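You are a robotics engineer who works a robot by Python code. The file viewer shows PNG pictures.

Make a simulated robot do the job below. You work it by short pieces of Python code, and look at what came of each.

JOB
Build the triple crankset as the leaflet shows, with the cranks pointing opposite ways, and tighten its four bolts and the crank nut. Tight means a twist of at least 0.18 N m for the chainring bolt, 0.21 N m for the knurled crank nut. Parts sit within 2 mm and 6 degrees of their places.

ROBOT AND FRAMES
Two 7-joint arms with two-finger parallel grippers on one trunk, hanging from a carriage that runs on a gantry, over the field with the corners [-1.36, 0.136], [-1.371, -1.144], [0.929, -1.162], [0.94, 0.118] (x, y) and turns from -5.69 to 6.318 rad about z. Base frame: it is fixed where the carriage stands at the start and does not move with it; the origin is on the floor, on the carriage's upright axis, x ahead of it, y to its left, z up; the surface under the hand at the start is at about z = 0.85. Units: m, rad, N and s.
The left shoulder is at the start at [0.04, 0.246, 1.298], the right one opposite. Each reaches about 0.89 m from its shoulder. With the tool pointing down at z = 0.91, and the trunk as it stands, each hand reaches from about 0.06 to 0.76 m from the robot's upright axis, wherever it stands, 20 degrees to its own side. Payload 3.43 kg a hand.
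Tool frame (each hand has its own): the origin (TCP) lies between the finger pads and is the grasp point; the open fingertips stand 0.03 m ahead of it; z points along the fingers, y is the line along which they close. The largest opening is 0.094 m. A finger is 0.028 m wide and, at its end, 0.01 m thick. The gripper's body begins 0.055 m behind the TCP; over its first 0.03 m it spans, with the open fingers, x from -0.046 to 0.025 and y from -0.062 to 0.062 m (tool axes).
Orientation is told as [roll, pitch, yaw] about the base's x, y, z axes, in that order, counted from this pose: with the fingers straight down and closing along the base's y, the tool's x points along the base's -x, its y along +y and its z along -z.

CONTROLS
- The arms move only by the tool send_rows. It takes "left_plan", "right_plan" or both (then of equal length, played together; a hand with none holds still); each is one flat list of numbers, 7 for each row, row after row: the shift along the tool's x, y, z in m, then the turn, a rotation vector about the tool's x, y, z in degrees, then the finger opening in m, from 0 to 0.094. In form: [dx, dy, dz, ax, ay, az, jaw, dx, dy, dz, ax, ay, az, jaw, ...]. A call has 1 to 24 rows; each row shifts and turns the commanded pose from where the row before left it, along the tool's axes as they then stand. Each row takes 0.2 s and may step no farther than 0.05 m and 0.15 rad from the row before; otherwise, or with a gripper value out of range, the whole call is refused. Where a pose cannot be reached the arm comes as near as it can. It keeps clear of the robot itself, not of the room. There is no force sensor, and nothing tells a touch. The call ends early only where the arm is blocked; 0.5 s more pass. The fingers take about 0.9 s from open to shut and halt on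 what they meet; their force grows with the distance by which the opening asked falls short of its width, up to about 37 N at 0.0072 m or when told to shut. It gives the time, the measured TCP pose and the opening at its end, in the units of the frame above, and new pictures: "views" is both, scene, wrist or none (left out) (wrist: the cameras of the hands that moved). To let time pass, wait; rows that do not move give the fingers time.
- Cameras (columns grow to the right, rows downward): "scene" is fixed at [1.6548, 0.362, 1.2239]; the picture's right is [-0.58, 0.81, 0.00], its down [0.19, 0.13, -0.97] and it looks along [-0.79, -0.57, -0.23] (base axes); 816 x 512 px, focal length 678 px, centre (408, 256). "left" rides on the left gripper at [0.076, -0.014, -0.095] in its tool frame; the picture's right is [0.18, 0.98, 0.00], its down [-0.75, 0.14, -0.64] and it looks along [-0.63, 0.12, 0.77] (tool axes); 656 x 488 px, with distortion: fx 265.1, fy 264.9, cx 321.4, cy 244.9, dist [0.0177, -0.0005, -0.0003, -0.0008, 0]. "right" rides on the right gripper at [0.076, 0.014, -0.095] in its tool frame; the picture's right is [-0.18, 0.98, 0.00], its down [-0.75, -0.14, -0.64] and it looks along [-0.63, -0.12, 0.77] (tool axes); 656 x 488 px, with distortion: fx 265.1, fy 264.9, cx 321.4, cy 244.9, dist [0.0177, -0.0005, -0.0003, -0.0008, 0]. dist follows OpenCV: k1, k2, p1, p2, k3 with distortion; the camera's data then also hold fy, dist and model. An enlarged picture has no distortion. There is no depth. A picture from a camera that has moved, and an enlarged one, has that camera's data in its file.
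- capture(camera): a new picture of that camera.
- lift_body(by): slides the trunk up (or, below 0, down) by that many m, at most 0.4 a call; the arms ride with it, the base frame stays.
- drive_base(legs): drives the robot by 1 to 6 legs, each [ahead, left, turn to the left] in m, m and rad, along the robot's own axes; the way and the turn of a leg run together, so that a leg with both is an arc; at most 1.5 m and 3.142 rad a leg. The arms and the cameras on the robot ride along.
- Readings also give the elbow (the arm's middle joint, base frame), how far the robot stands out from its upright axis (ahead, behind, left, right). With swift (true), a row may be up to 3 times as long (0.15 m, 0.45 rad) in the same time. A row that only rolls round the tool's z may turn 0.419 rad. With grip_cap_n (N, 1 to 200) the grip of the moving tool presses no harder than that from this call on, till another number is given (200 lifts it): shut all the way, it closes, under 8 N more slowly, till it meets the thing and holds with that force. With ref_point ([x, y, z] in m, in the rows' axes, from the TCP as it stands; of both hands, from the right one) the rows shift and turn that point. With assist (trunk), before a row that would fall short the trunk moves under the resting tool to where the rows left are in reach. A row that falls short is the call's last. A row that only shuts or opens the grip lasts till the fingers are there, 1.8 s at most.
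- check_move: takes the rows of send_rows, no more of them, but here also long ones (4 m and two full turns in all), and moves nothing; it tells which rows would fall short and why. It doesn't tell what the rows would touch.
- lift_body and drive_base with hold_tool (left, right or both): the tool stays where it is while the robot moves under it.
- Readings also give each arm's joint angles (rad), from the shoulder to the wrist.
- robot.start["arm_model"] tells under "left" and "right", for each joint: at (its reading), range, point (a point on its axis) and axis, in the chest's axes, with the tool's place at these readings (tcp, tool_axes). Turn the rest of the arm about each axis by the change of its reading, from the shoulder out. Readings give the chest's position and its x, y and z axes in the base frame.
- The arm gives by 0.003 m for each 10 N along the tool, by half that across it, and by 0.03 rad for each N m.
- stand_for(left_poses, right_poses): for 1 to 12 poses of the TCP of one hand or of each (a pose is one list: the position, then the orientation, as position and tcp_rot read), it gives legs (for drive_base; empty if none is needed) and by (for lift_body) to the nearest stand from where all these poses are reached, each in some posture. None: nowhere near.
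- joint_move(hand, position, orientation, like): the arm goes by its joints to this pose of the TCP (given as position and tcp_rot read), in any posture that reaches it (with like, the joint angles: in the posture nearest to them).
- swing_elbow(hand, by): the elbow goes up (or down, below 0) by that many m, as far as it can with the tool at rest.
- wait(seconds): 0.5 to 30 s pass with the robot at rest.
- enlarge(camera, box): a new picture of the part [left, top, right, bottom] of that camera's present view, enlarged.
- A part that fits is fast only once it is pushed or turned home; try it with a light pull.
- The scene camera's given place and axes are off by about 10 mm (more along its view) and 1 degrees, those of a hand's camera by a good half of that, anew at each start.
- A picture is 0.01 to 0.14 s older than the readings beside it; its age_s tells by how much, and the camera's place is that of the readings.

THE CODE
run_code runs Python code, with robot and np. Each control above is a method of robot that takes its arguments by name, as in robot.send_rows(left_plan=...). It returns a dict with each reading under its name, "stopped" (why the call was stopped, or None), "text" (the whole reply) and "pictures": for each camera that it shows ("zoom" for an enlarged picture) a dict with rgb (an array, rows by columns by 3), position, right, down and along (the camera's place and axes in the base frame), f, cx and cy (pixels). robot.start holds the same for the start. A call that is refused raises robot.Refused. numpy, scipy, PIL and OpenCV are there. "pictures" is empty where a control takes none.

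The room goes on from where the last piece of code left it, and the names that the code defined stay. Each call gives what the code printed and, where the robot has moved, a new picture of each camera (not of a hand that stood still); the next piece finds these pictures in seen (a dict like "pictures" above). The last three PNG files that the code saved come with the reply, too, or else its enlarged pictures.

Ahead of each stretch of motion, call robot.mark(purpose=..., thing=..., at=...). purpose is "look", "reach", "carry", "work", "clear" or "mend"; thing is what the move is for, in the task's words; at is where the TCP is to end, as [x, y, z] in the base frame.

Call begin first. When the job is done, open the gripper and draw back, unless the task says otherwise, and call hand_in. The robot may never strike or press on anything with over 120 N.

Request:
begin()

```text
The code runs in /workdir/runs/start0.
time: 0.0
left_position: [0.6047, 0.0563, 1.2749]
left_tcp_rot: [-0.001, -0.001, -0.001]
left_width: 0.094
left_joint angles: [2.227, -0.241, -2.536, 0.731, -1.424, 1.23, 2.288]
left_elbow: [0.3155, 0.1483, 1.4764]
right_position: [0.5305, -0.3223, 1.2763]
right_tcp_rot: [0.0, -0.001, 0.0]
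right_width: 0.0939
right_joint angles: [2.372, -0.34, 2.138, 1.435, 1.461, 0.768, -2.491]
right_elbow: [0.2814, -0.1612, 1.5217]
trunk travel left (down, up): [-0.611, 0.17]
robot x, y, heading: [0.0026, 0.0002, 0.003]
stands out: [0.659, 0.094, 0.316, 0.419]
chest position: [0.0007, 0.0009, 1.2965]
chest axes: [[1.0, 0.0, 0.0], [0.0, 1.0, 0.0], [0.0, 0.0, 1.0]]
at 0 s; pictures: scene, right, left
```

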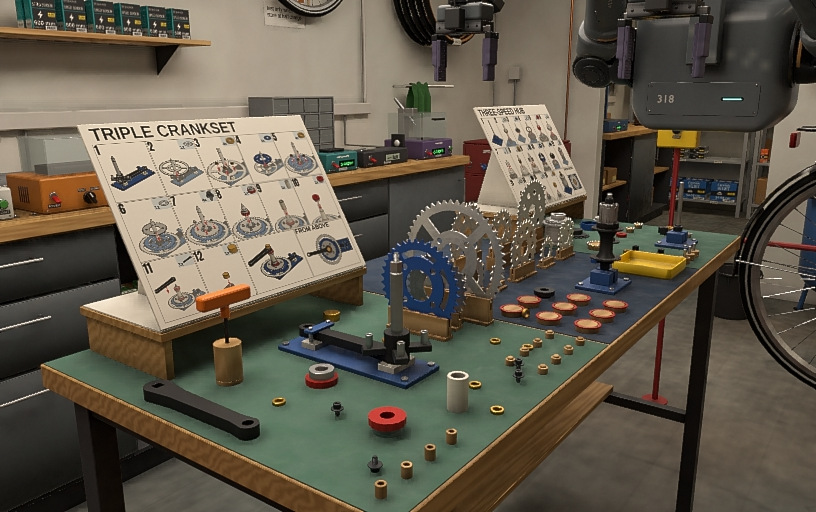

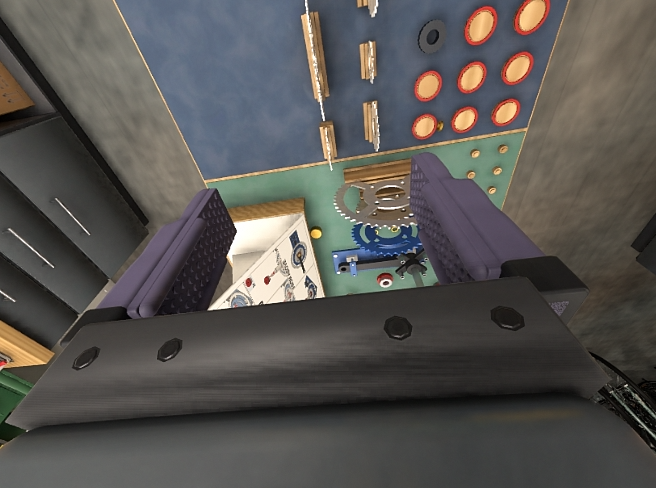

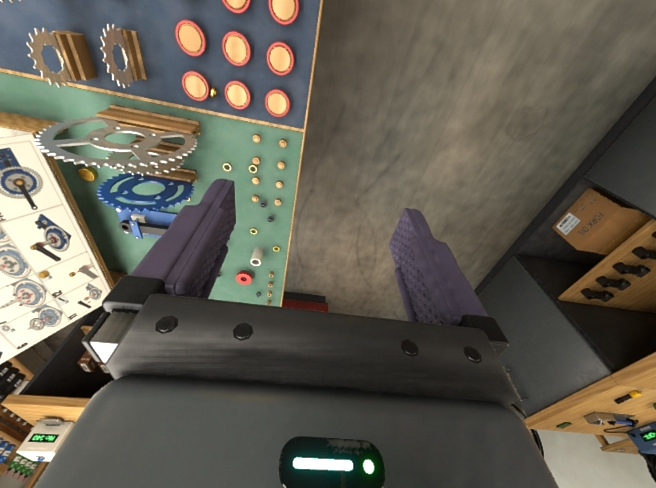

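```python
from PIL import Image
import json
def sv(p,name):
    Image.fromarray(p['rgb']).save(name)
r=robot.enlarge(camera='scene',box=[70,105,380,335])
print(r['text'])
print({k:(v if k!='rgb' else v.shape) for k,v in r['pictures']['zoom'].items()})
sv(r['pictures']['zoom'],'a.png')
print(robot.start.keys())
print(robot.start['arm_model'])
```

```text
2.23 times; it has an f, cx and cy of its own
{'position': array([1.6548, 0.362 , 1.2239]), 'right': array([-0.5836,  0.812 ,  0.    ]), 'down': array([ 0.1869,  0.1343, -0.9732]), 'along': array([-0.7902, -0.5679, -0.2301]), 'f': 1508.3, 'cx': 815.4, 'cy': 336.1, 'age_s': 0.091, 'rgb': (512, 816, 3)}
dict_keys(['stopped', 'text', 'time', 'left_position', 'left_tcp_rot', 'left_width', 'left_joint angles', 'left_elbow', 'right_position', 'right_tcp_rot', 'right_width', 'right_joint angles', 'right_elbow', 'trunk travel left (down, up)', 'robot x, y, heading', 'stands out', 'chest position', 'chest axes', 'pictures', 'arm_model'])
{'left': {'at': [2.22791, -0.24068, -2.53684, 0.73199, -1.42332, 1.23028, 2.28882], 'range': [[-1.15192, 2.96706], [-0.40143, 2.56563], [-2.56563, 2.56563], [0.03491, 2.51327], [-1.46608, 1.46608], [-2.00713, 2.00713], [-3.00197, 3.00197]], 'point': [[0.04, 0.1732, 0.0], [0.04, 0.2462, 0.0], [0.1182, 0.2219, 0.0603], [0.3129, 0.1481, 0.178], [0.5564, 0.0013, 0.1935], [0.6049, 0.0568, 0.1674], [0.6048, 0.0569, 0.1124]], 'axis': [[0.0, -1.0, 0.0], [-0.6108, 0.0, 0.7918], [-0.769, 0.2384, -0.5932], [0.5026, 0.7989, -0.3304], [-0.22, -0.2514, -0.9425], [-0.7532, 0.6578, 0.0004], [0.0003, -0.0002, 1.0]], 'slides': [False, False, False, False, False, False, False], 'tcp': [0.6048, 0.0569, -0.0226], 'tool_axes': [[-1.0, -0.0002, 0.0003], [-0.0002, 1.0, 0.0002], [-0.0003, 0.0002, -1.0]]}, 'right': {'at':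 [2.3726, -0.33982, 2.13768, 1.43553, 1.46014, 0.76725, -2.48971], 'range': [[-1.15192, 2.96706], [-0.40143, 2.56563], [-2.56563, 2.56563], [0.03491, 2.51327], [-1.46608, 1.46608], [-2.00713, 2.00713], [-3.00197, 3.00197]], 'point': [[0.04, -0.1732, 0.0], [0.04, -0.2462, 0.0], [0.1066, -0.2123, 0.0689], [0.2803, -0.1581, 0.2242], [0.4863, -0.3548, 0.2237], [0.5294, -0.3219, 0.1675], [0.5295, -0.3219, 0.1125]], 'axis': [[0.0, -1.0, 0.0], [0.7186, 0.0, -0.6955], [0.6557, 0.3333, 0.6775], [0.4817, 0.5063, -0.7153], [0.5713, 0.4375, 0.6944], [-0.6072, 0.7945, -0.0011], [0.0009, -0.0006, -1.0]], 'slides': [False, False, False, False, False, False, False], 'tcp': [0.5296, -0.322, -0.0225], 'tool_axes': [[-1.0, -0.0007, -0.0009], [-0.0007, 1.0, -0.0006], [0.0009, -0.0006, -1.0]]}}
at 0 s; pictures: a.png
```

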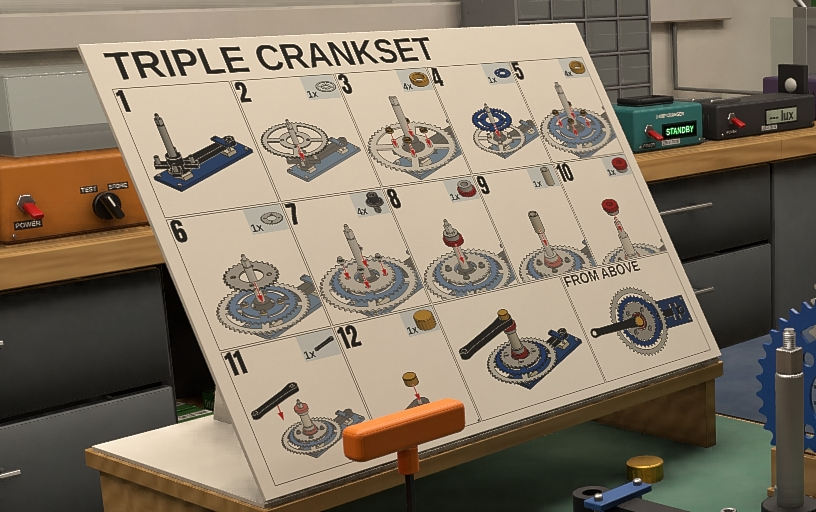

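```python
def zoom(cam,box,name=None):
    r=robot.enlarge(camera=cam,box=[int(b) for b in box])
    p=r['pictures']['zoom']
    if name: sv(p,name)
    return p
z1=zoom('scene',[85,130,205,205],'a.png')
z2=zoom('scene',[195,125,325,205],'b.png')
z3=zoom('scene',[110,190,240,270],'c.png')
```

```text
at 0 s; pictures: a.png, b.png, c.png
```

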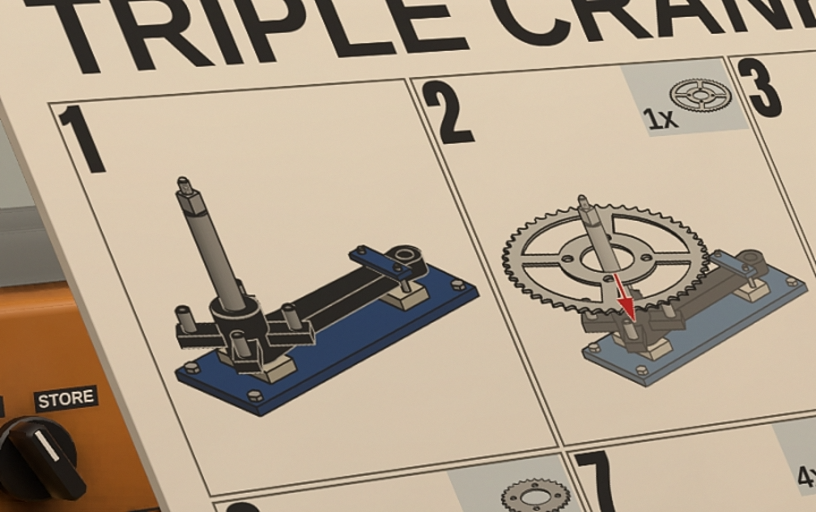

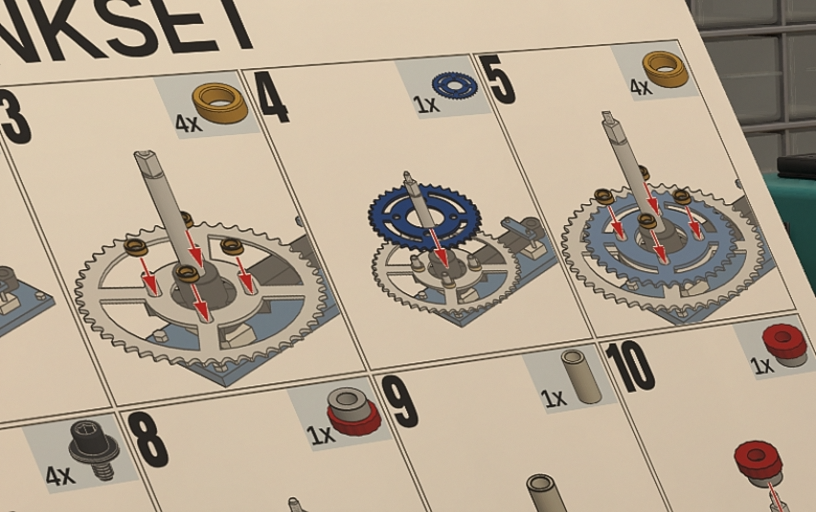

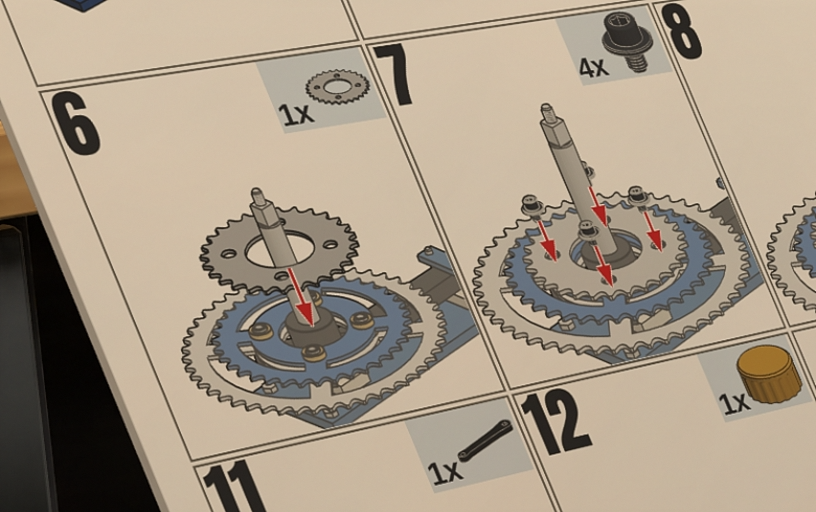

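```python
z1=zoom('scene',[225,170,355,250],'a.png')
z2=zoom('scene',[130,240,260,320],'b.png')
z3=zoom('scene',[240,215,370,295],'c.png')
```

```text
at 0 s; pictures: a.png, b.png, c.png
```

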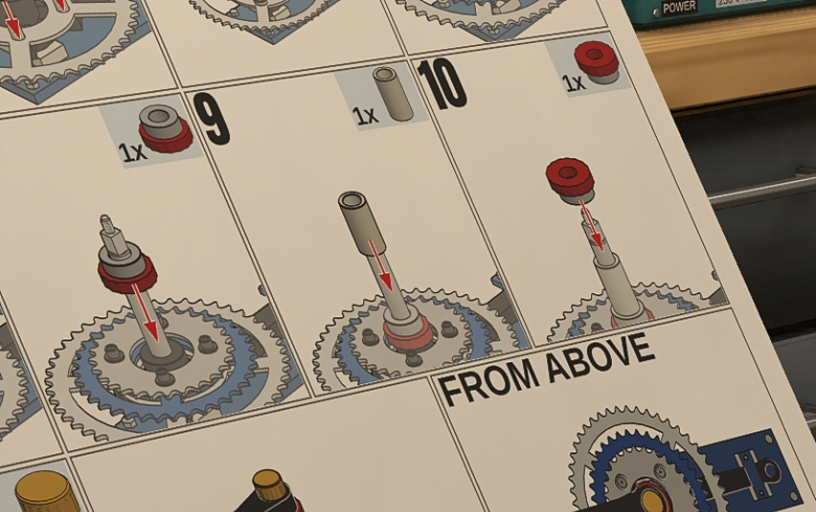

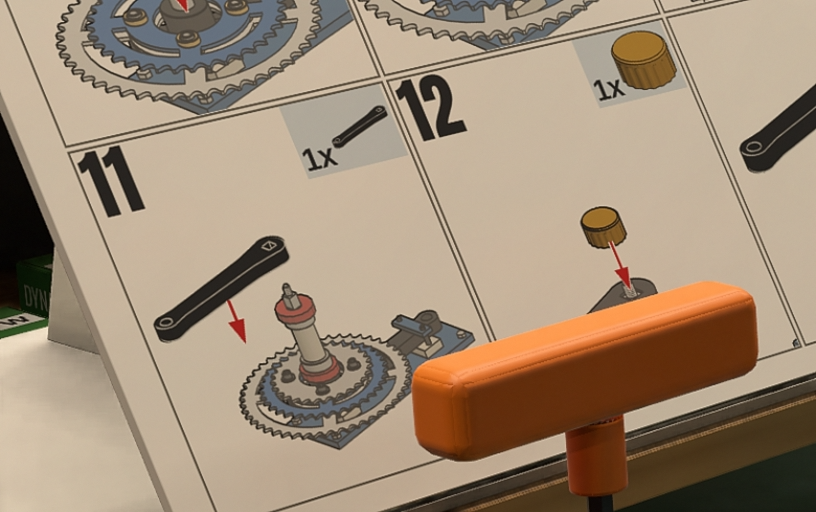

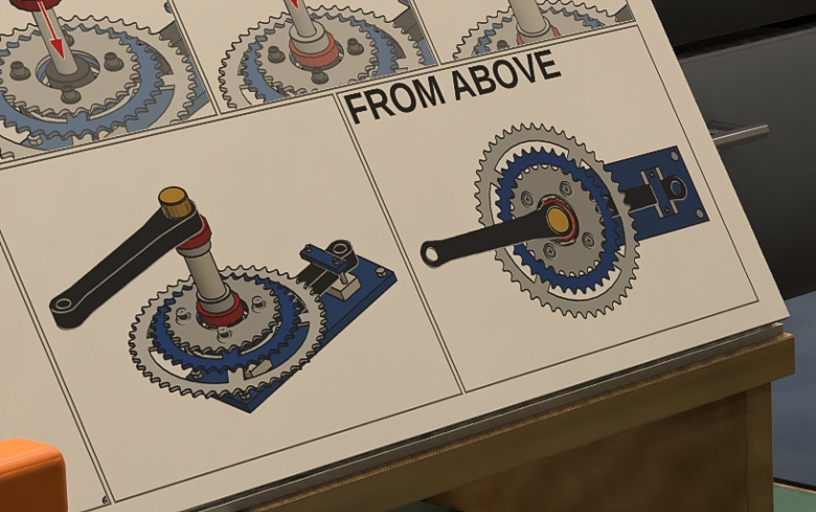

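```python
z1=zoom('scene',[260,240,480,400],'a.png')
z2=zoom('scene',[320,360,540,505],'b.png')
z3=zoom('scene',[380,180,620,390],'c.png')
```

```text
at 0 s; pictures: a.png, b.png, c.png
```

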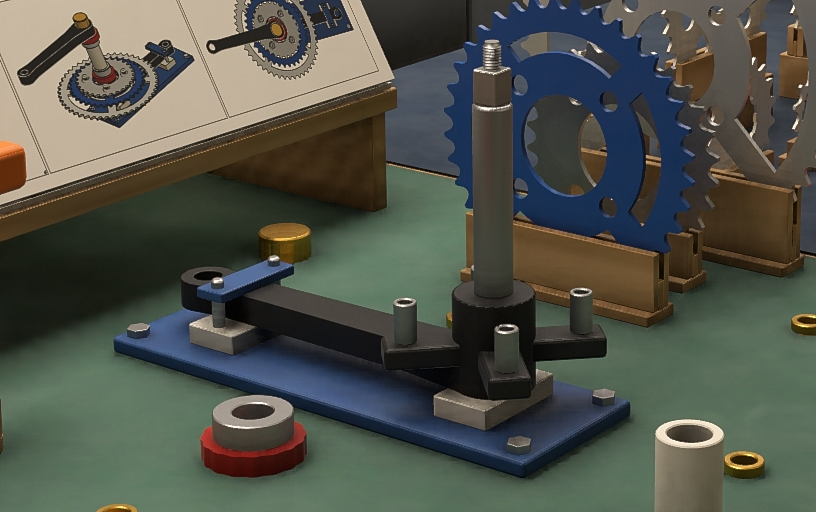

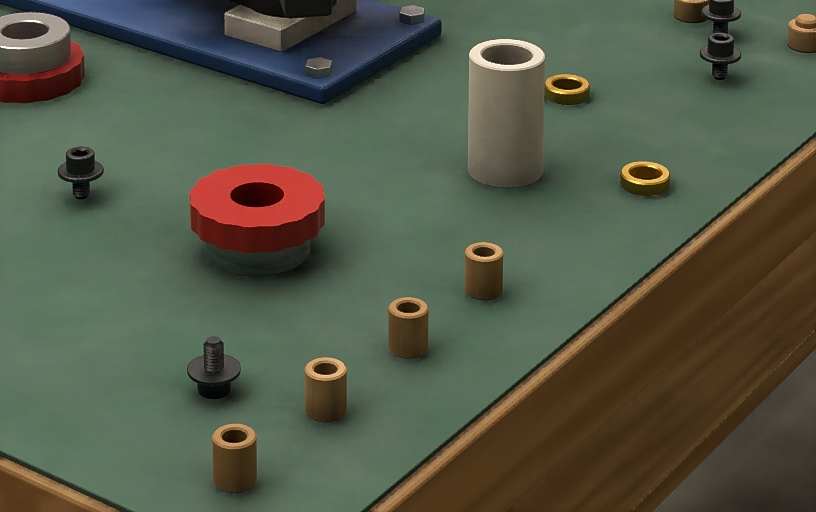

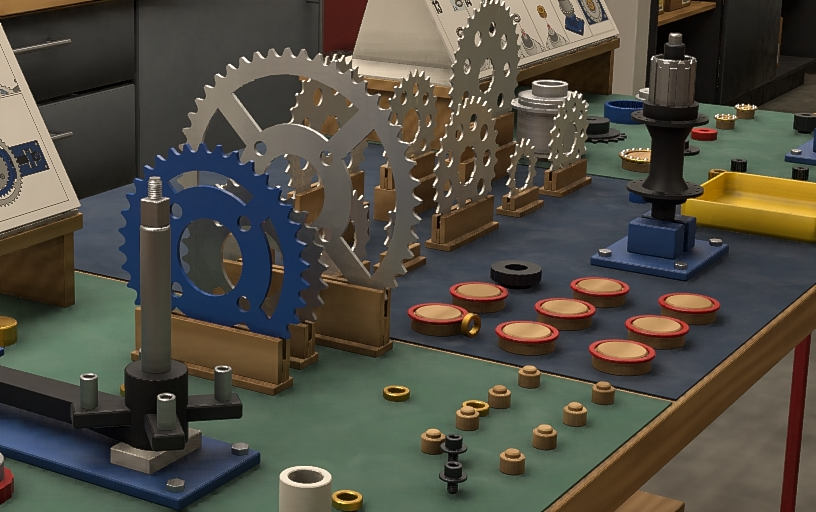

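```python
S0=robot.start['pictures']
for k,p in S0.items(): print(k,{a:b for a,b in p.items() if a!='rgb'})
z1=zoom('left',[170,60,330,320],'a.png')
z2=zoom('left',[20,80,240,260],'b.png')
z3=zoom('right',[300,130,450,300],'c.png')
```

```text
scene {'position': array([1.6548, 0.362 , 1.2239]), 'right': array([-0.5836,  0.812 ,  0.    ]), 'down': array([ 0.1869,  0.1343, -0.9732]), 'along': array([-0.7902, -0.5679, -0.2301]), 'f': 677.6, 'cx': 408.0, 'cy': 256.0, 'age_s': 0.091}
right {'position': array([ 0.452 , -0.3098,  1.3706]), 'right': array([1.829e-01, 9.831e-01, 4.000e-04]), 'down': array([ 0.7524, -0.1402,  0.6436]), 'along': array([ 0.6328, -0.1173, -0.7654]), 'f': 265.1, 'cx': 321.4, 'cy': 244.9, 'fy': 264.9, 'dist': array([ 0.0177, -0.0005, -0.0003, -0.0008,  0.    ]), 'model': 'radial', 'age_s': 0.085}
left {'position': array([0.5286, 0.0431, 1.3702]), 'right': array([-1.844e-01,  9.829e-01, -8.000e-04]), 'down': array([0.7529, 0.1418, 0.6427]), 'along': array([ 0.6318,  0.118 , -0.7661]), 'f': 265.1, 'cx': 321.4, 'cy': 244.9, 'fy': 264.9, 'dist': array([ 0.0177, -0.0005, -0.0003, -0.0008,  0.    ]), 'model': 'radial', 'age_s': 0.085}
at 0 s; pictures: a.png, b.png, c.png
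```

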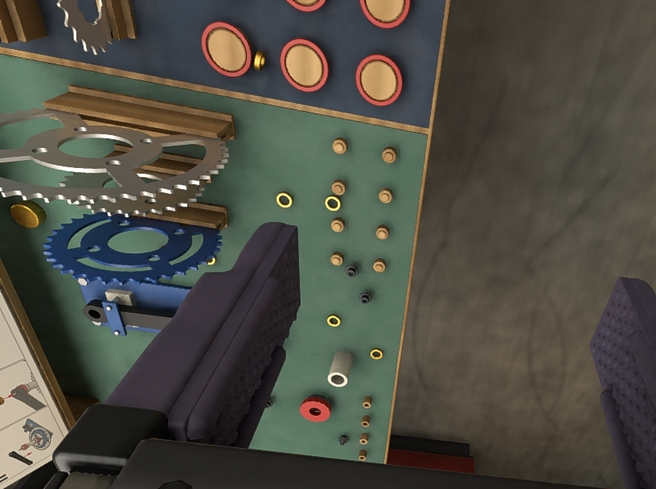

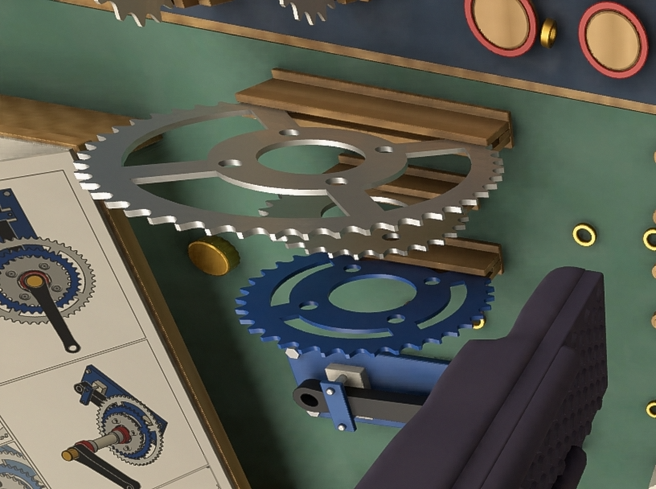

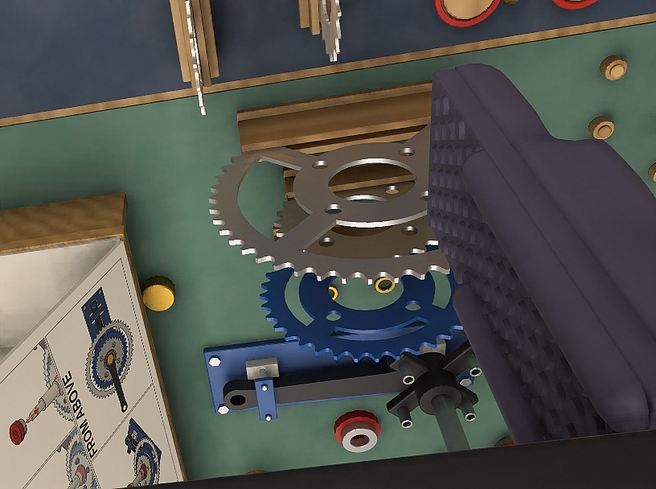

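```python
z1=zoom('scene',[130,270,350,450],'a.png')
z2=zoom('scene',[470,290,606,390],'b.png')
z3=zoom('scene',[350,240,486,390],'c.png')
```

```text
at 0 s; pictures: a.png, b.png, c.png
```

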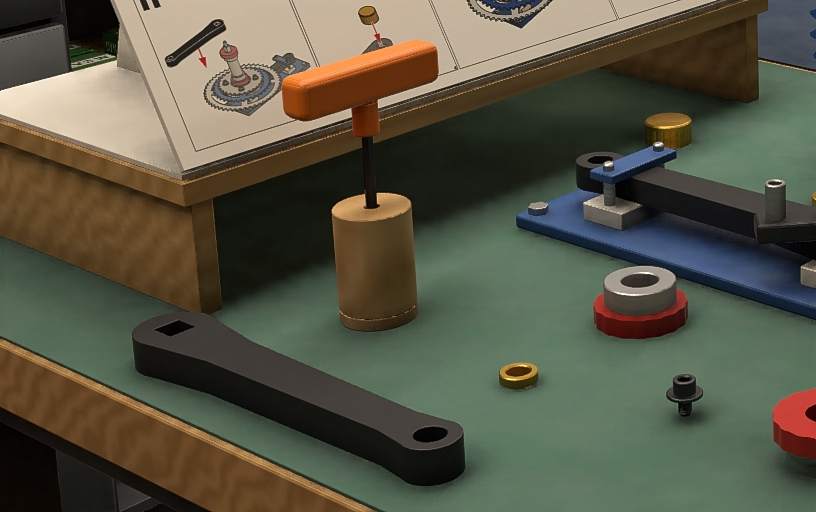

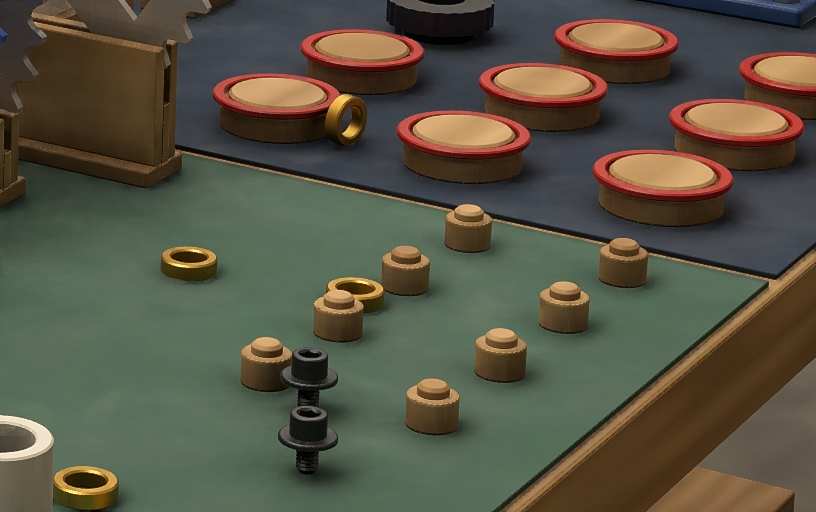

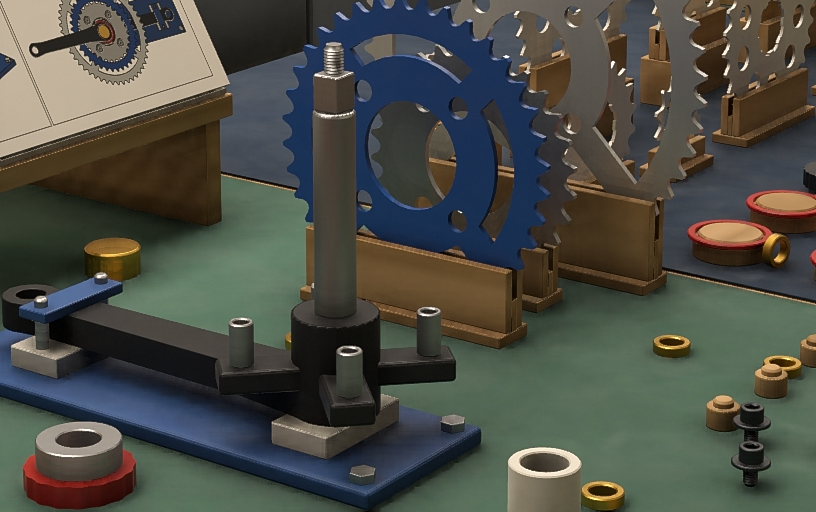

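```python
import cv2
from scipy.spatial.transform import Rotation as Rot
np.set_printoptions(precision=4,suppress=True,linewidth=160)
def ray(p,u,v):
    if 'dist' in p and p.get('dist') is not None:
        K=np.array([[p['f'],0,p['cx']],[0,p.get('fy',p['f']),p['cy']],[0,0,1.]])
        x,y=cv2.undistortPoints(np.array([[[u,v]]],float),K,np.array(p['dist'],float))[0,0]
    else:
        x=(u-p['cx'])/p['f'];y=(v-p['cy'])/p.get('fy',p['f'])
    d=x*np.array(p['right'])+y*np.array(p['down'])+np.array(p['along'])
    return np.array(p['position']),d/np.linalg.norm(d)
def onz(p,u,v,z):
    o,d=ray(p,u,v);return o+d*(z-o[2])/d[2]
def proj(p,X):
    X=np.atleast_2d(X)-np.array(p['position'])
    c=np.stack([X@p['right'],X@p['down'],X@p['along']],1)
    x=c[:,0]/c[:,2];y=c[:,1]/c[:,2]
    if 'dist' in p and p.get('dist') is not None:
        k1,k2,p1,p2,k3=p['dist'];r2=x*x+y*y;s=1+k1*r2+k2*r2**2+k3*r2**3
        x,y=x*s+2*p1*x*y+p2*(r2+2*x*x),y*s+p1*(r2+2*y*y)+2*p2*x*y
    return np.stack([x*p['f']+p['cx'],y*p.get('fy',p['f'])+p['cy']],1)
def tri(obs):
    A=np.zeros((3,3));b=np.zeros(3)
    rs=[ray(*o) for o in obs]
    for o,d in rs:
        M=np.eye(3)-np.outer(d,d);A+=M;b+=M@o
    X=np.linalg.solve(A,b)
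    return X,[float(np.linalg.norm(np.cross(X-o,d))) for o,d in rs]
sc=S0['scene'];L=S0['left'];R=S0['right']
items={'sp1':(279,401),'sp2':(497,409),'sp3':(475,384),'sp4':(495,341),'sp5':(526,348),'sp6':(527,314),'b1':(337,417),'b2':(519,382),'b3':(519,372),'b4':(375,471),'cupA':(322,382),'cupB':(387,428),'sleeve':(457,408),'nut':(332,318),'key':(229,380),'crankSq':(158,397),'crankRd':(246,434)}
for k,(u,v) in items.items(): print(k,onz(sc,u,v,0.853))
print(tri([(sc,495,340),(L,227,167)]))
print(tri([(sc,497,408),(L,276,249)]))
print(tri([(sc,475,383),(L,254,231)]))
print(tri([(sc,332,312),(L,87,174),(R,316,234)]))
print(tri([(sc,322,368),(R,385,282)]))
print(tri([(sc,396,254),(R,421,288)]))
```

```text
sp1 [ 1.114 -0.225  0.853]
sp2 [0.9749 0.0067 0.853 ]
sp3 [ 0.9267 -0.0522  0.853 ]
sp4 [ 0.7684 -0.1085  0.853 ]
sp5 [ 0.7676 -0.056   0.853 ]
sp6 [ 0.6173 -0.1277  0.853 ]
b1 [ 1.1044 -0.1373  0.853 ]
b2 [ 0.8869 -0.0079  0.853 ]
b3 [ 0.8565 -0.0231  0.853 ]
b4 [ 1.1713 -0.0268  0.853 ]
cupA [ 1.04   -0.2209  0.853 ]
cupB [ 1.0915 -0.0725  0.853 ]
sleeve [ 1.001  -0.0342  0.853 ]
nut [ 0.8324 -0.3896  0.853 ]
key [ 1.108  -0.3266  0.853 ]
crankSq [ 1.1953 -0.3578  0.853 ]
crankRd [ 1.1955 -0.1929  0.853 ]
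(array([ 0.7829, -0.1015,  0.8608]), [0.0005638200366650107, 0.0005638200366650477])
(array([0.9843, 0.0111, 0.8595]), [0.00045370970855043333, 0.0004537097085503872])
(array([ 0.937 , -0.0459,  0.8596]), [0.0003781595684859397, 0.0003781595684857867])
(array([ 0.8424, -0.3849,  0.8635]), [0.00502410301702191, 0.011595378179961533, 0.011307314619151892])
(array([ 1.0302, -0.2337,  0.8682]), [0.0036551833464433447, 0.003655183346443337])
(array([ 0.9109, -0.1873,  1.0063]), [0.005217888904125919, 0.00521788890412591])
at 0 s; pictures: none, as the robot has not moved
```

```python
import time
t=time.time()
zj=zoom('scene',[330,305,466,390],'a.png')
zs=zoom('scene',[350,230,486,315],'b.png')
zr=zoom('scene',[400,195,536,280],'c.png')
print(time.time()-t)
for z in (zj,zs,zr): print({a:b for a,b in z.items() if a!='rgb'})
print([m for m in dir(robot) if not m.startswith('_')])
```

```text
3.8204245567321777
{'position': array([1.6548, 0.362 , 1.2239]), 'right': array([-0.5836,  0.812 ,  0.    ]), 'down': array([ 0.1869,  0.1343, -0.9732]), 'along': array([-0.7902, -0.5679, -0.2301]), 'f': 4065.3, 'cx': 468.0, 'cy': -293.0, 'age_s': 0.091}
{'position': array([1.6548, 0.362 , 1.2239]), 'right': array([-0.5836,  0.812 ,  0.    ]), 'down': array([ 0.1869,  0.1343, -0.9732]), 'along': array([-0.7902, -0.5679, -0.2301]), 'f': 4065.3, 'cx': 348.0, 'cy': 157.0, 'age_s': 0.091}
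{'position': array([1.6548, 0.362 , 1.2239]), 'right': array([-0.5836,  0.812 ,  0.    ]), 'down': array([ 0.1869,  0.1343, -0.9732]), 'along': array([-0.7902, -0.5679, -0.2301]), 'f': 4065.3, 'cx': 48.0, 'cy': 367.0, 'age_s': 0.091}
['Refused', 'start']
at 0 s; pictures: a.png, b.png, c.png
```

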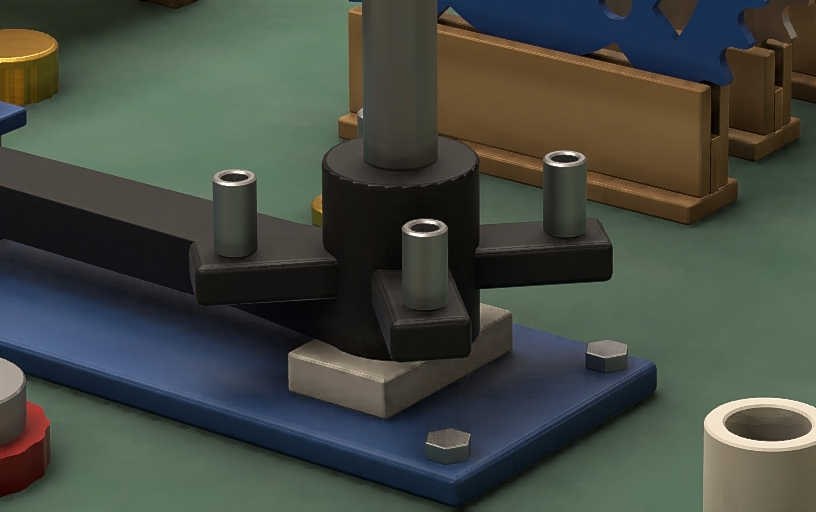

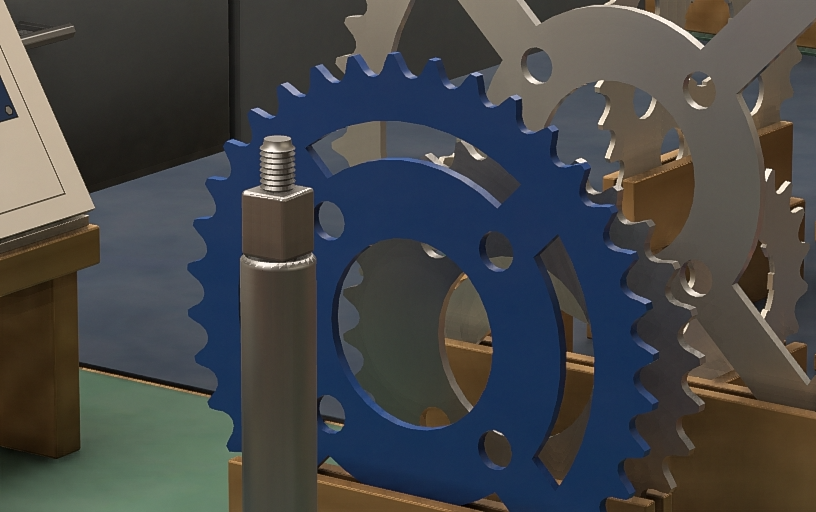

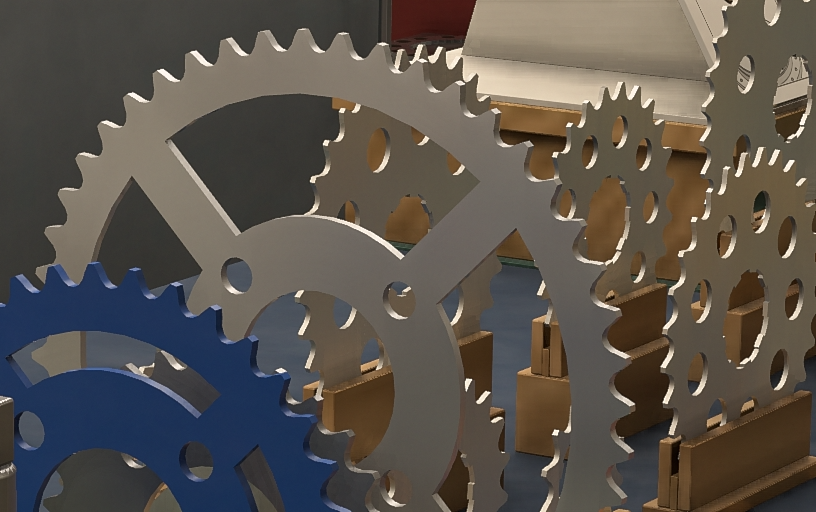

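```python
zl1=zoom('left',[70,105,179,186],'a.png')
zl2=zoom('left',[90,160,199,241],'b.png')
zr1=zoom('right',[330,215,439,296],'c.png')
for z in (zl1,zl2,zr1): print({a:b for a,b in z.items() if a in('f','cx','cy')})
```

```text
{'f': 1608.9, 'cx': 1504.4, 'cy': 840.2}
{'f': 1607.3, 'cx': 1387.5, 'cy': 511.6}
{'f': 1599.3, 'cx': -52.0, 'cy': 180.1}
at 0 s; pictures: a.png, b.png, c.png
```

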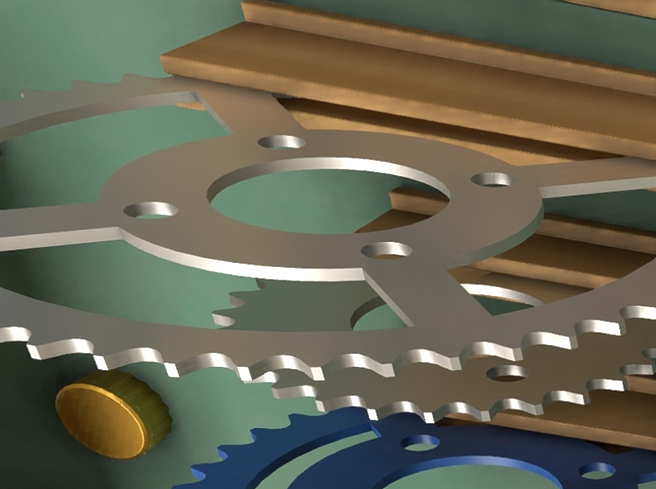

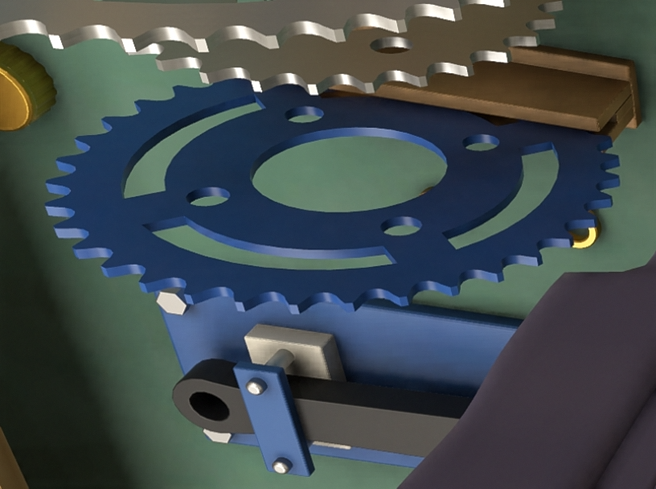

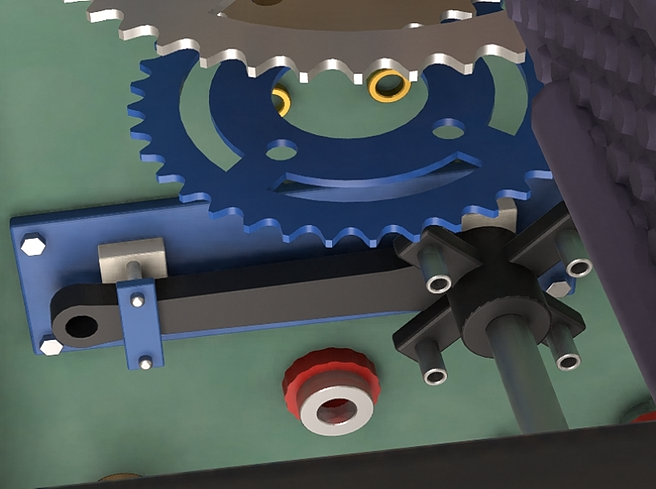

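```python
zr2=zoom('right',[330,160,439,241],'a.png')
zl3=zoom('left',[205,125,314,206],'b.png')
zr3=zoom('right',[425,115,534,196],'c.png')
zp=zoom('scene',[470,290,606,375])
for z in (zr2,zl3,zr3,zp): print({a:b for a,b in z.items() if a in('f','cx','cy')})
```

```text
{'f': 1599.5, 'cx': -52.1, 'cy': 511.8}
{'f': 1603.1, 'cx': 700.2, 'cy': 722.8}
{'f': 1604.1, 'cx': -620.9, 'cy': 781.6}
{'f': 4065.3, 'cx': -372.0, 'cy': -203.0}
at 0 s; pictures: a.png, b.png, c.png
```

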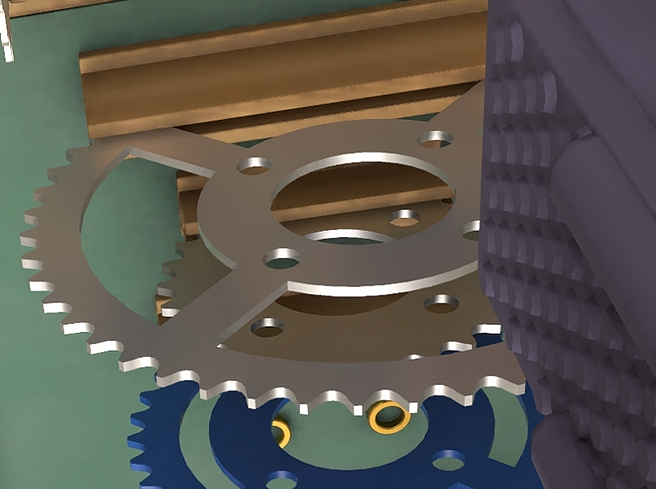

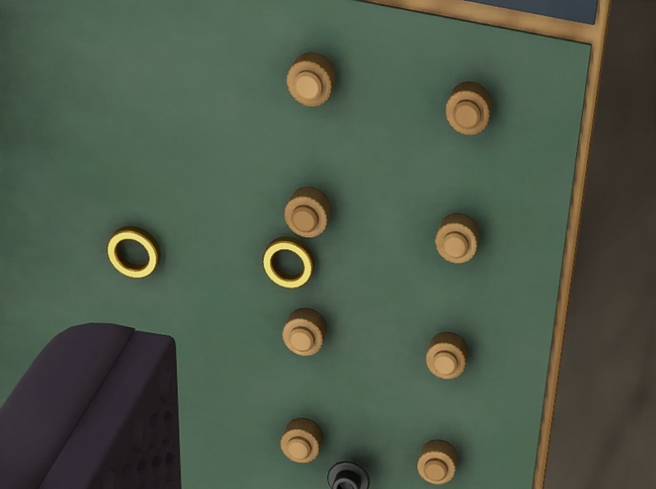

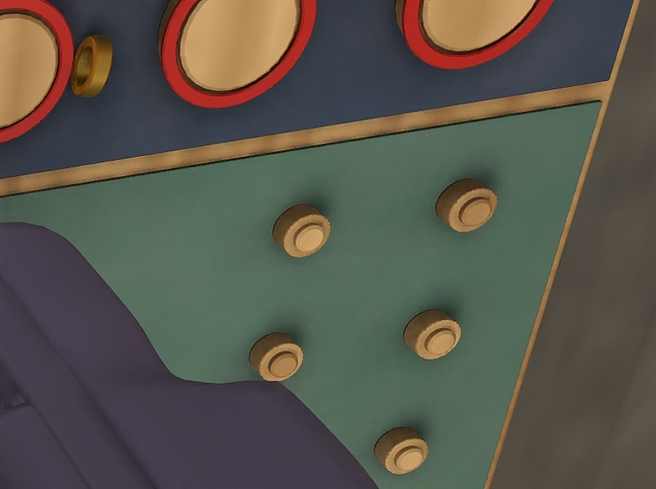

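```python
from scipy.optimize import least_squares
def camR(p):
    M=np.stack([p['right'],p['down'],p['along']],1).astype(float)
    U,_,Vt=np.linalg.svd(M);return U@Vt
def corr(p,c):
    q={k:v for k,v in p.items()}
    R0=camR(p);R1=R0@Rot.from_rotvec(c[3:6]).as_matrix()
    q['position']=np.array(p['position'])+R0@c[:3]
    q['right'],q['down'],q['along']=R1[:,0],R1[:,1],R1[:,2]
    return q
def lite(p): return {k:v for k,v in p.items() if k!='rgb'}
OBS=[]
def add(cam,p,d,off=(0,0,0),sig=1.5):
    for n,(u,v) in d.items(): OBS.append((cam,lite(p),n,u,v,np.array(off,float),sig))
add('scene',z2,dict(a1=(468,210),a2=(405,252),a3=(338,296),a4=(265,343),b1=(623,243),b2=(564,287),b3=(501,334),b4=(433,384),sp4=(189,256),sp5=(355,287)))
add('left',zl3,dict(a1=(308,85),a2=(304,218),a3=(301,339),a4=(298,447),b1=(467,115),b2=(454,245),b3=(444,363),b4=(435,469),sp4=(132,254),sp5=(287,265)))
add('right',zr3,dict(a1=(310,238),b1=(476,212),a2=(284,364),b2=(441,341),b3=(409,459)))
add('scene',zj,dict(pA=(235,177),pB=(425,227),pC=(565,157),h_pp=(448,438),h_mp=(606,348)))
add('right',zr1,dict(pA=(435,376),pB=(568,361),pC=(579,267),h_pp=(558,289),h_mm=(33,244),c1=(137,301),c2=(145,365)))
add('left',zl2,dict(h_mm=(172,301),c1=(255,387),c2=(281,466)))
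t2=0.0017
add('scene',zr,dict(Bmt=(236,275),Bpt=(398,299),Bpb=(393,487)),(t2,0,0))
add('left',zl1,dict(Bmt=(151,209),Bpt=(386,250),Bmb=(281,142),Bpb=(491,179)),(-t2,0,0))
add('right',zr2,dict(Bmt=(281,258),Bmb=(254,165),Bpb=(435,139)),(-t2,0,0))
add('scene',zs,dict(Umt=(329,220),Upt=(495,251),Umb=(331,413),Upb=(494,450)),(t2,0,0))
add('left',zl2,dict(Umt=(209,195),Upt=(401,226),Umb=(304,114),Upb=(481,142)),(-t2,0,0))
add('right',zr1,dict(Umt=(281,149),Upt=(448,129)),(-t2,0,0))
add('right',zr2,dict(Spt=(441,303)),(-t2,0,0)); add('left',zl1,dict(Spt=(506,372)),(-t2,0,0))
def BA(OBS,extra=None,verbose=True):
    names=sorted({o[2] for o in OBS});ix={n:i for i,n in enumerate(names)}
    X0=np.array([tri([(o[1],o[3],o[4]) for o in OBS if o[2]==n])[0] for n in names])
    ci={'scene':0,'left':1,'right':2}
    sg=np.array([[.008,.008,.014,.012,.012,.012],[.004]*3+[.007]*3,[.004]*3+[.007]*3])
    def res(x):
        C=x[:18].reshape(3,6);X=x[18:].reshape(-1,3);r=[];cache={}
        for cam,p,n,u,v,off,sig in OBS:
            k=(cam,tuple(p['position']),p['f'],p['cx'],p['cy'])
            if k not in cache: cache[k]=corr(p,C[ci[cam]])
            r+=list((proj(cache[k],X[ix[n]]+off)[0]-[u,v])/sig)
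        r+=list((C/sg).ravel())
        if extra: r+=list(extra({n:X[ix[n]] for n in names}))
        return np.array(r)
    s=least_squares(res,np.r_[np.zeros(18),X0.ravel()],x_scale=1e-3)
    C=s.x[:18].reshape(3,6);X=s.x[18:].reshape(-1,3)
    r=s.fun[:2*len(OBS)].reshape(-1,2)
    if verbose:
        print('rms',np.sqrt((r**2).mean()));print(C)
        for o,e in zip(OBS,r):
            if np.abs(e).max()>2: print('bad',o[0],o[2],e)
    return dict(zip(ci,C)),{n:X[ix[n]] for n in names}
def extra(P):
    r=[]
    zs_=[P[k][2] for k in 'a1 a2 a3 a4 b1 b2 b3 b4'.split()];r+=list((np.array(zs_)-np.mean(zs_))/2e-4)
    zs_=[P[k][2] for k in 'pA pB pC'.split()];r+=list((np.array(zs_)-np.mean(zs_))/2e-4)
    zs_=[P[k][2] for k in 'h_pp h_mm'.split()];r+=list((np.array(zs_)-np.mean(zs_))/2e-4)
    return r
OBS=[o for o in OBS if o[2]!='h_mp']
CAL,P=BA(OBS,extra)
for k,v in P.items(): print(k,v)
```

```text
rms 0.21876447160410017
[[-0.0073 -0.0016 -0.004  -0.0056  0.0006  0.0052]
 [ 0.002  -0.0044 -0.0109  0.0035 -0.0094  0.0074]
 [ 0.003   0.003   0.0103  0.0006  0.0012 -0.0101]]
Bmb [ 0.7075 -0.2595  0.9239]
Bmt [ 0.7074 -0.2595  0.978 ]
Bpb [ 0.708  -0.2059  0.924 ]
Bpt [ 0.7079 -0.2055  0.9781]
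Spt [ 0.7577 -0.206   0.938 ]
Umb [ 0.8079 -0.2598  0.9   ]
Umt [ 0.8078 -0.2601  0.9537]
Upb [ 0.8088 -0.2062  0.8995]
Upt [ 0.8087 -0.2063  0.9537]
a1 [ 0.7071 -0.0516  0.857 ]
a2 [ 0.7512 -0.052   0.857 ]
a3 [ 0.7957 -0.0523  0.857 ]
a4 [ 0.8398 -0.0529  0.857 ]
b1 [ 0.7076 -0.0013  0.857 ]
b2 [ 0.7517 -0.0018  0.857 ]
b3 [ 0.7962 -0.002   0.857 ]
b4 [ 0.8401 -0.0023  0.857 ]
c1 [ 0.9348 -0.3149  0.886 ]
c2 [ 0.9733 -0.3152  0.8861]
h_mm [ 0.9217 -0.3556  0.8578]
h_pp [ 0.9866 -0.133   0.8578]
pA [ 0.9817 -0.1962  0.904 ]
pB [ 0.9821 -0.1421  0.904 ]
pC [ 0.9278 -0.1418  0.904 ]
sp4 [ 0.777  -0.111   0.8508]
sp5 [ 0.7717 -0.0584  0.8508]
at 0 s; pictures: none, as the robot has not moved
```

```python
def rectify(p,O,ex,ey,w,h,res=0.00025,grid=0.01):
    n=int(w/res);m=int(h/res)
    a=(np.arange(n)-n/2)*res;b=(np.arange(m)-m/2)*res
    A,B=np.meshgrid(a,b)
    X=np.array(O)+A[...,None]*np.array(ex)+B[...,None]*np.array(ey)
    uv=proj(p,X.reshape(-1,3)).reshape(m,n,2).astype(np.float32)
    im=cv2.remap(p['rgb'],uv[...,0],uv[...,1],cv2.INTER_CUBIC)
    if grid:
        ov=im.copy()
        for k in range(-30,31):
            c=(255,255,0) if k else (255,0,0)
            x=int(round(n/2+k*grid/res));y=int(round(m/2+k*grid/res))
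            cv2.line(ov,(x,0),(x,m),c,1);cv2.line(ov,(0,y),(n,y),c,1)
        im=cv2.addWeighted(im,0.75,ov,0.25,0)
    return im
def si(im,name): Image.fromarray(im).save(name)
si(rectify(corr(zs,CAL['scene']),[0.8083+t2,-0.2331,0.9267],[0,1,0],[0,0,-1],0.18,0.18),'a.png')
si(rectify(corr(zr,CAL['scene']),[0.7077+t2,-0.2327,0.951],[0,1,0],[0,0,-1],0.22,0.22),'b.png')
si(rectify(corr(zr2,CAL['right']),[0.7577-t2,-0.233,0.911],[0,1,0],[0,0,-1],0.16,0.16),'c.png')
cs=corr(zj,CAL['scene'])
def onplane(p,u,v,O,n):
    o,d=ray(p,u,v);n=np.array(n,float);return o+d*((np.array(O)-o)@n)/(d@n)
def vert(p,u,v,xy):
    o=np.array(p['position']);n=np.r_[np.array(xy)-o[:2],0];n/=np.linalg.norm(n)
    X=onplane(p,u,v,[xy[0],xy[1],0],n);t=np.array([n[1],-n[0],0])
    return np.array([(X-np.r_[xy,0])@t,X[2]])
C0=(P['pA']+P['pC'])[:2]/2;print(C0)
print('post B',[vert(cs,u,v,P['pB'][:2]) for u,v in[(402,227),(448,227),(413,227),(437,227),(402,303),(448,303)]])
print('hub',[vert(cs,u,v,C0) for u,v in[(323,162),(479,162),(364,160),(437,160)]])
c2=corr(zs,CAL['scene'])
print('spindle',[vert(c2,u,v,C0) for u,v in[(241,260),(316,260),(243,192),(313,192),(260,185),(296,185),(277,140)]])
```

```text
[ 0.9547 -0.169 ]
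post B [array([-0.0051,  0.904 ]), array([0.0051, 0.9039]), array([-0.0027,  0.9039]), array([0.0026, 0.9039]), array([-0.0052,  0.8861]), array([0.005, 0.886])]
hub [array([-0.0179,  0.9055]), array([0.0179, 0.9051]), array([-0.0085,  0.9059]), array([0.0083, 0.9057])]
spindle [array([-0.0082,  0.989 ]), array([0.0086, 0.9888]), array([-0.0076,  1.0047]), array([0.008 , 1.0046]), array([-0.0038,  1.0063]), array([0.0042, 1.0062]), array([0.0001, 1.0166])]
at 0 s; pictures: a.png, b.png, c.png
```

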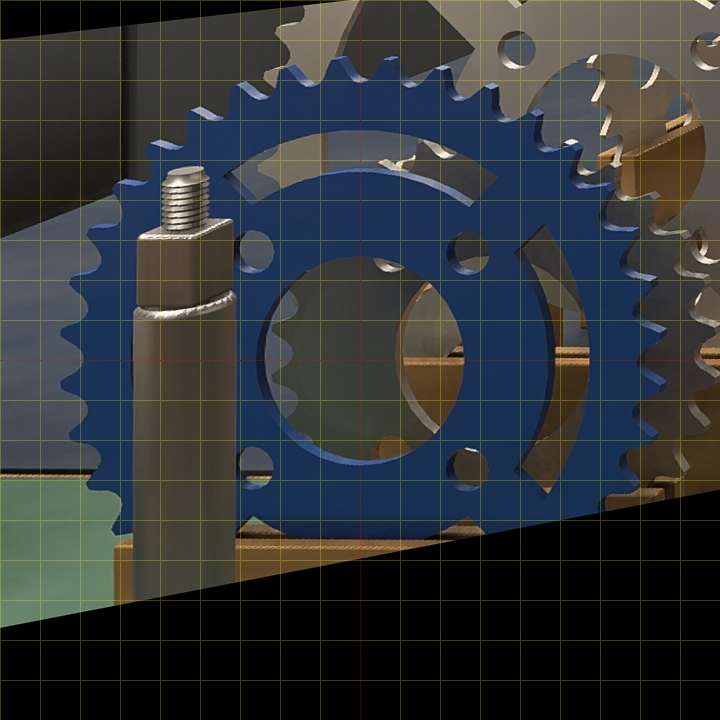

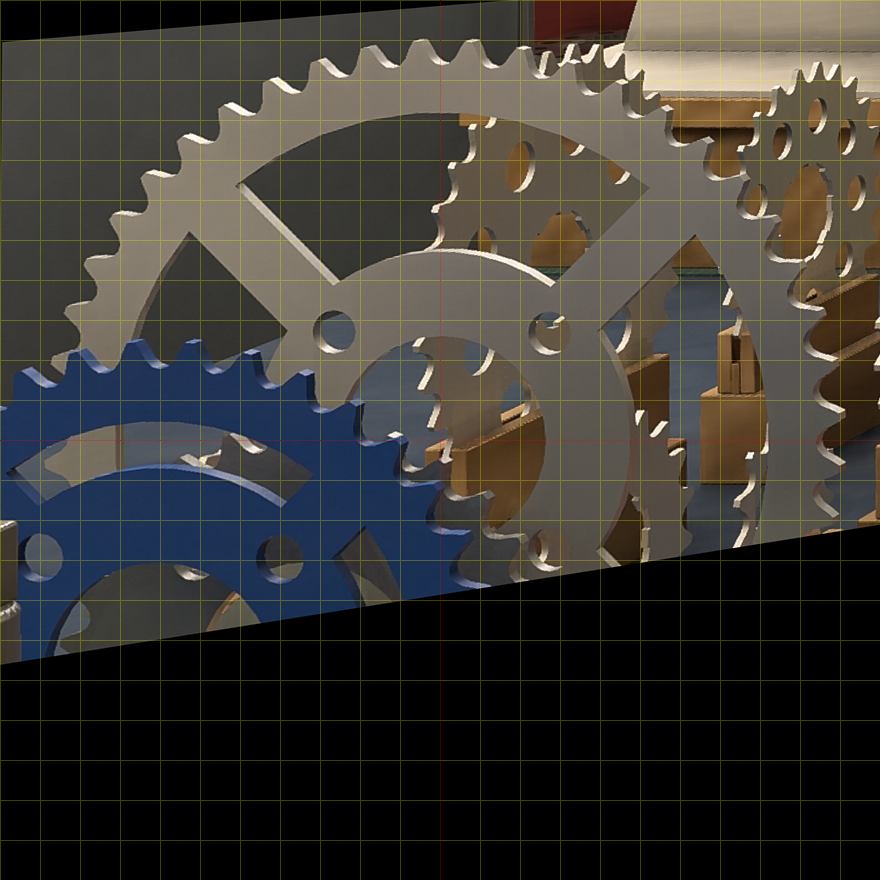

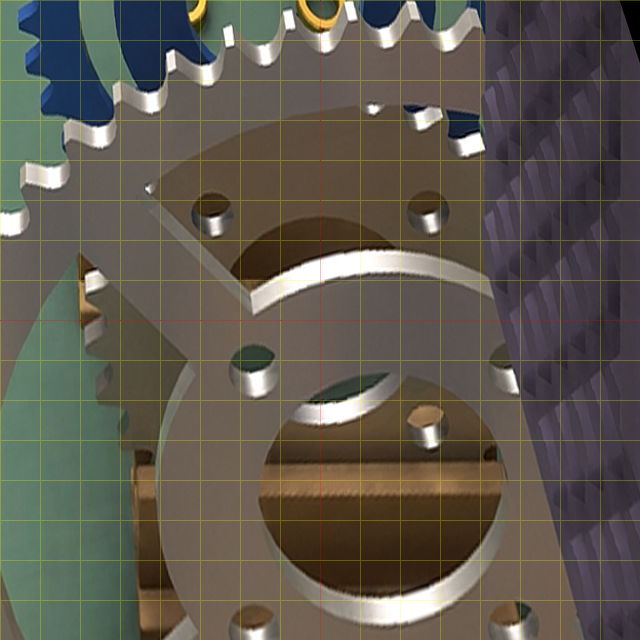

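```python
g1=zoom('scene',[400,0,536,85],'a.png')
g2=zoom('scene',[595,0,731,85],'b.png')
g3=zoom('scene',[540,0,816,173],'c.png')
```

```text
at 0 s; pictures: a.png, b.png, c.png
```

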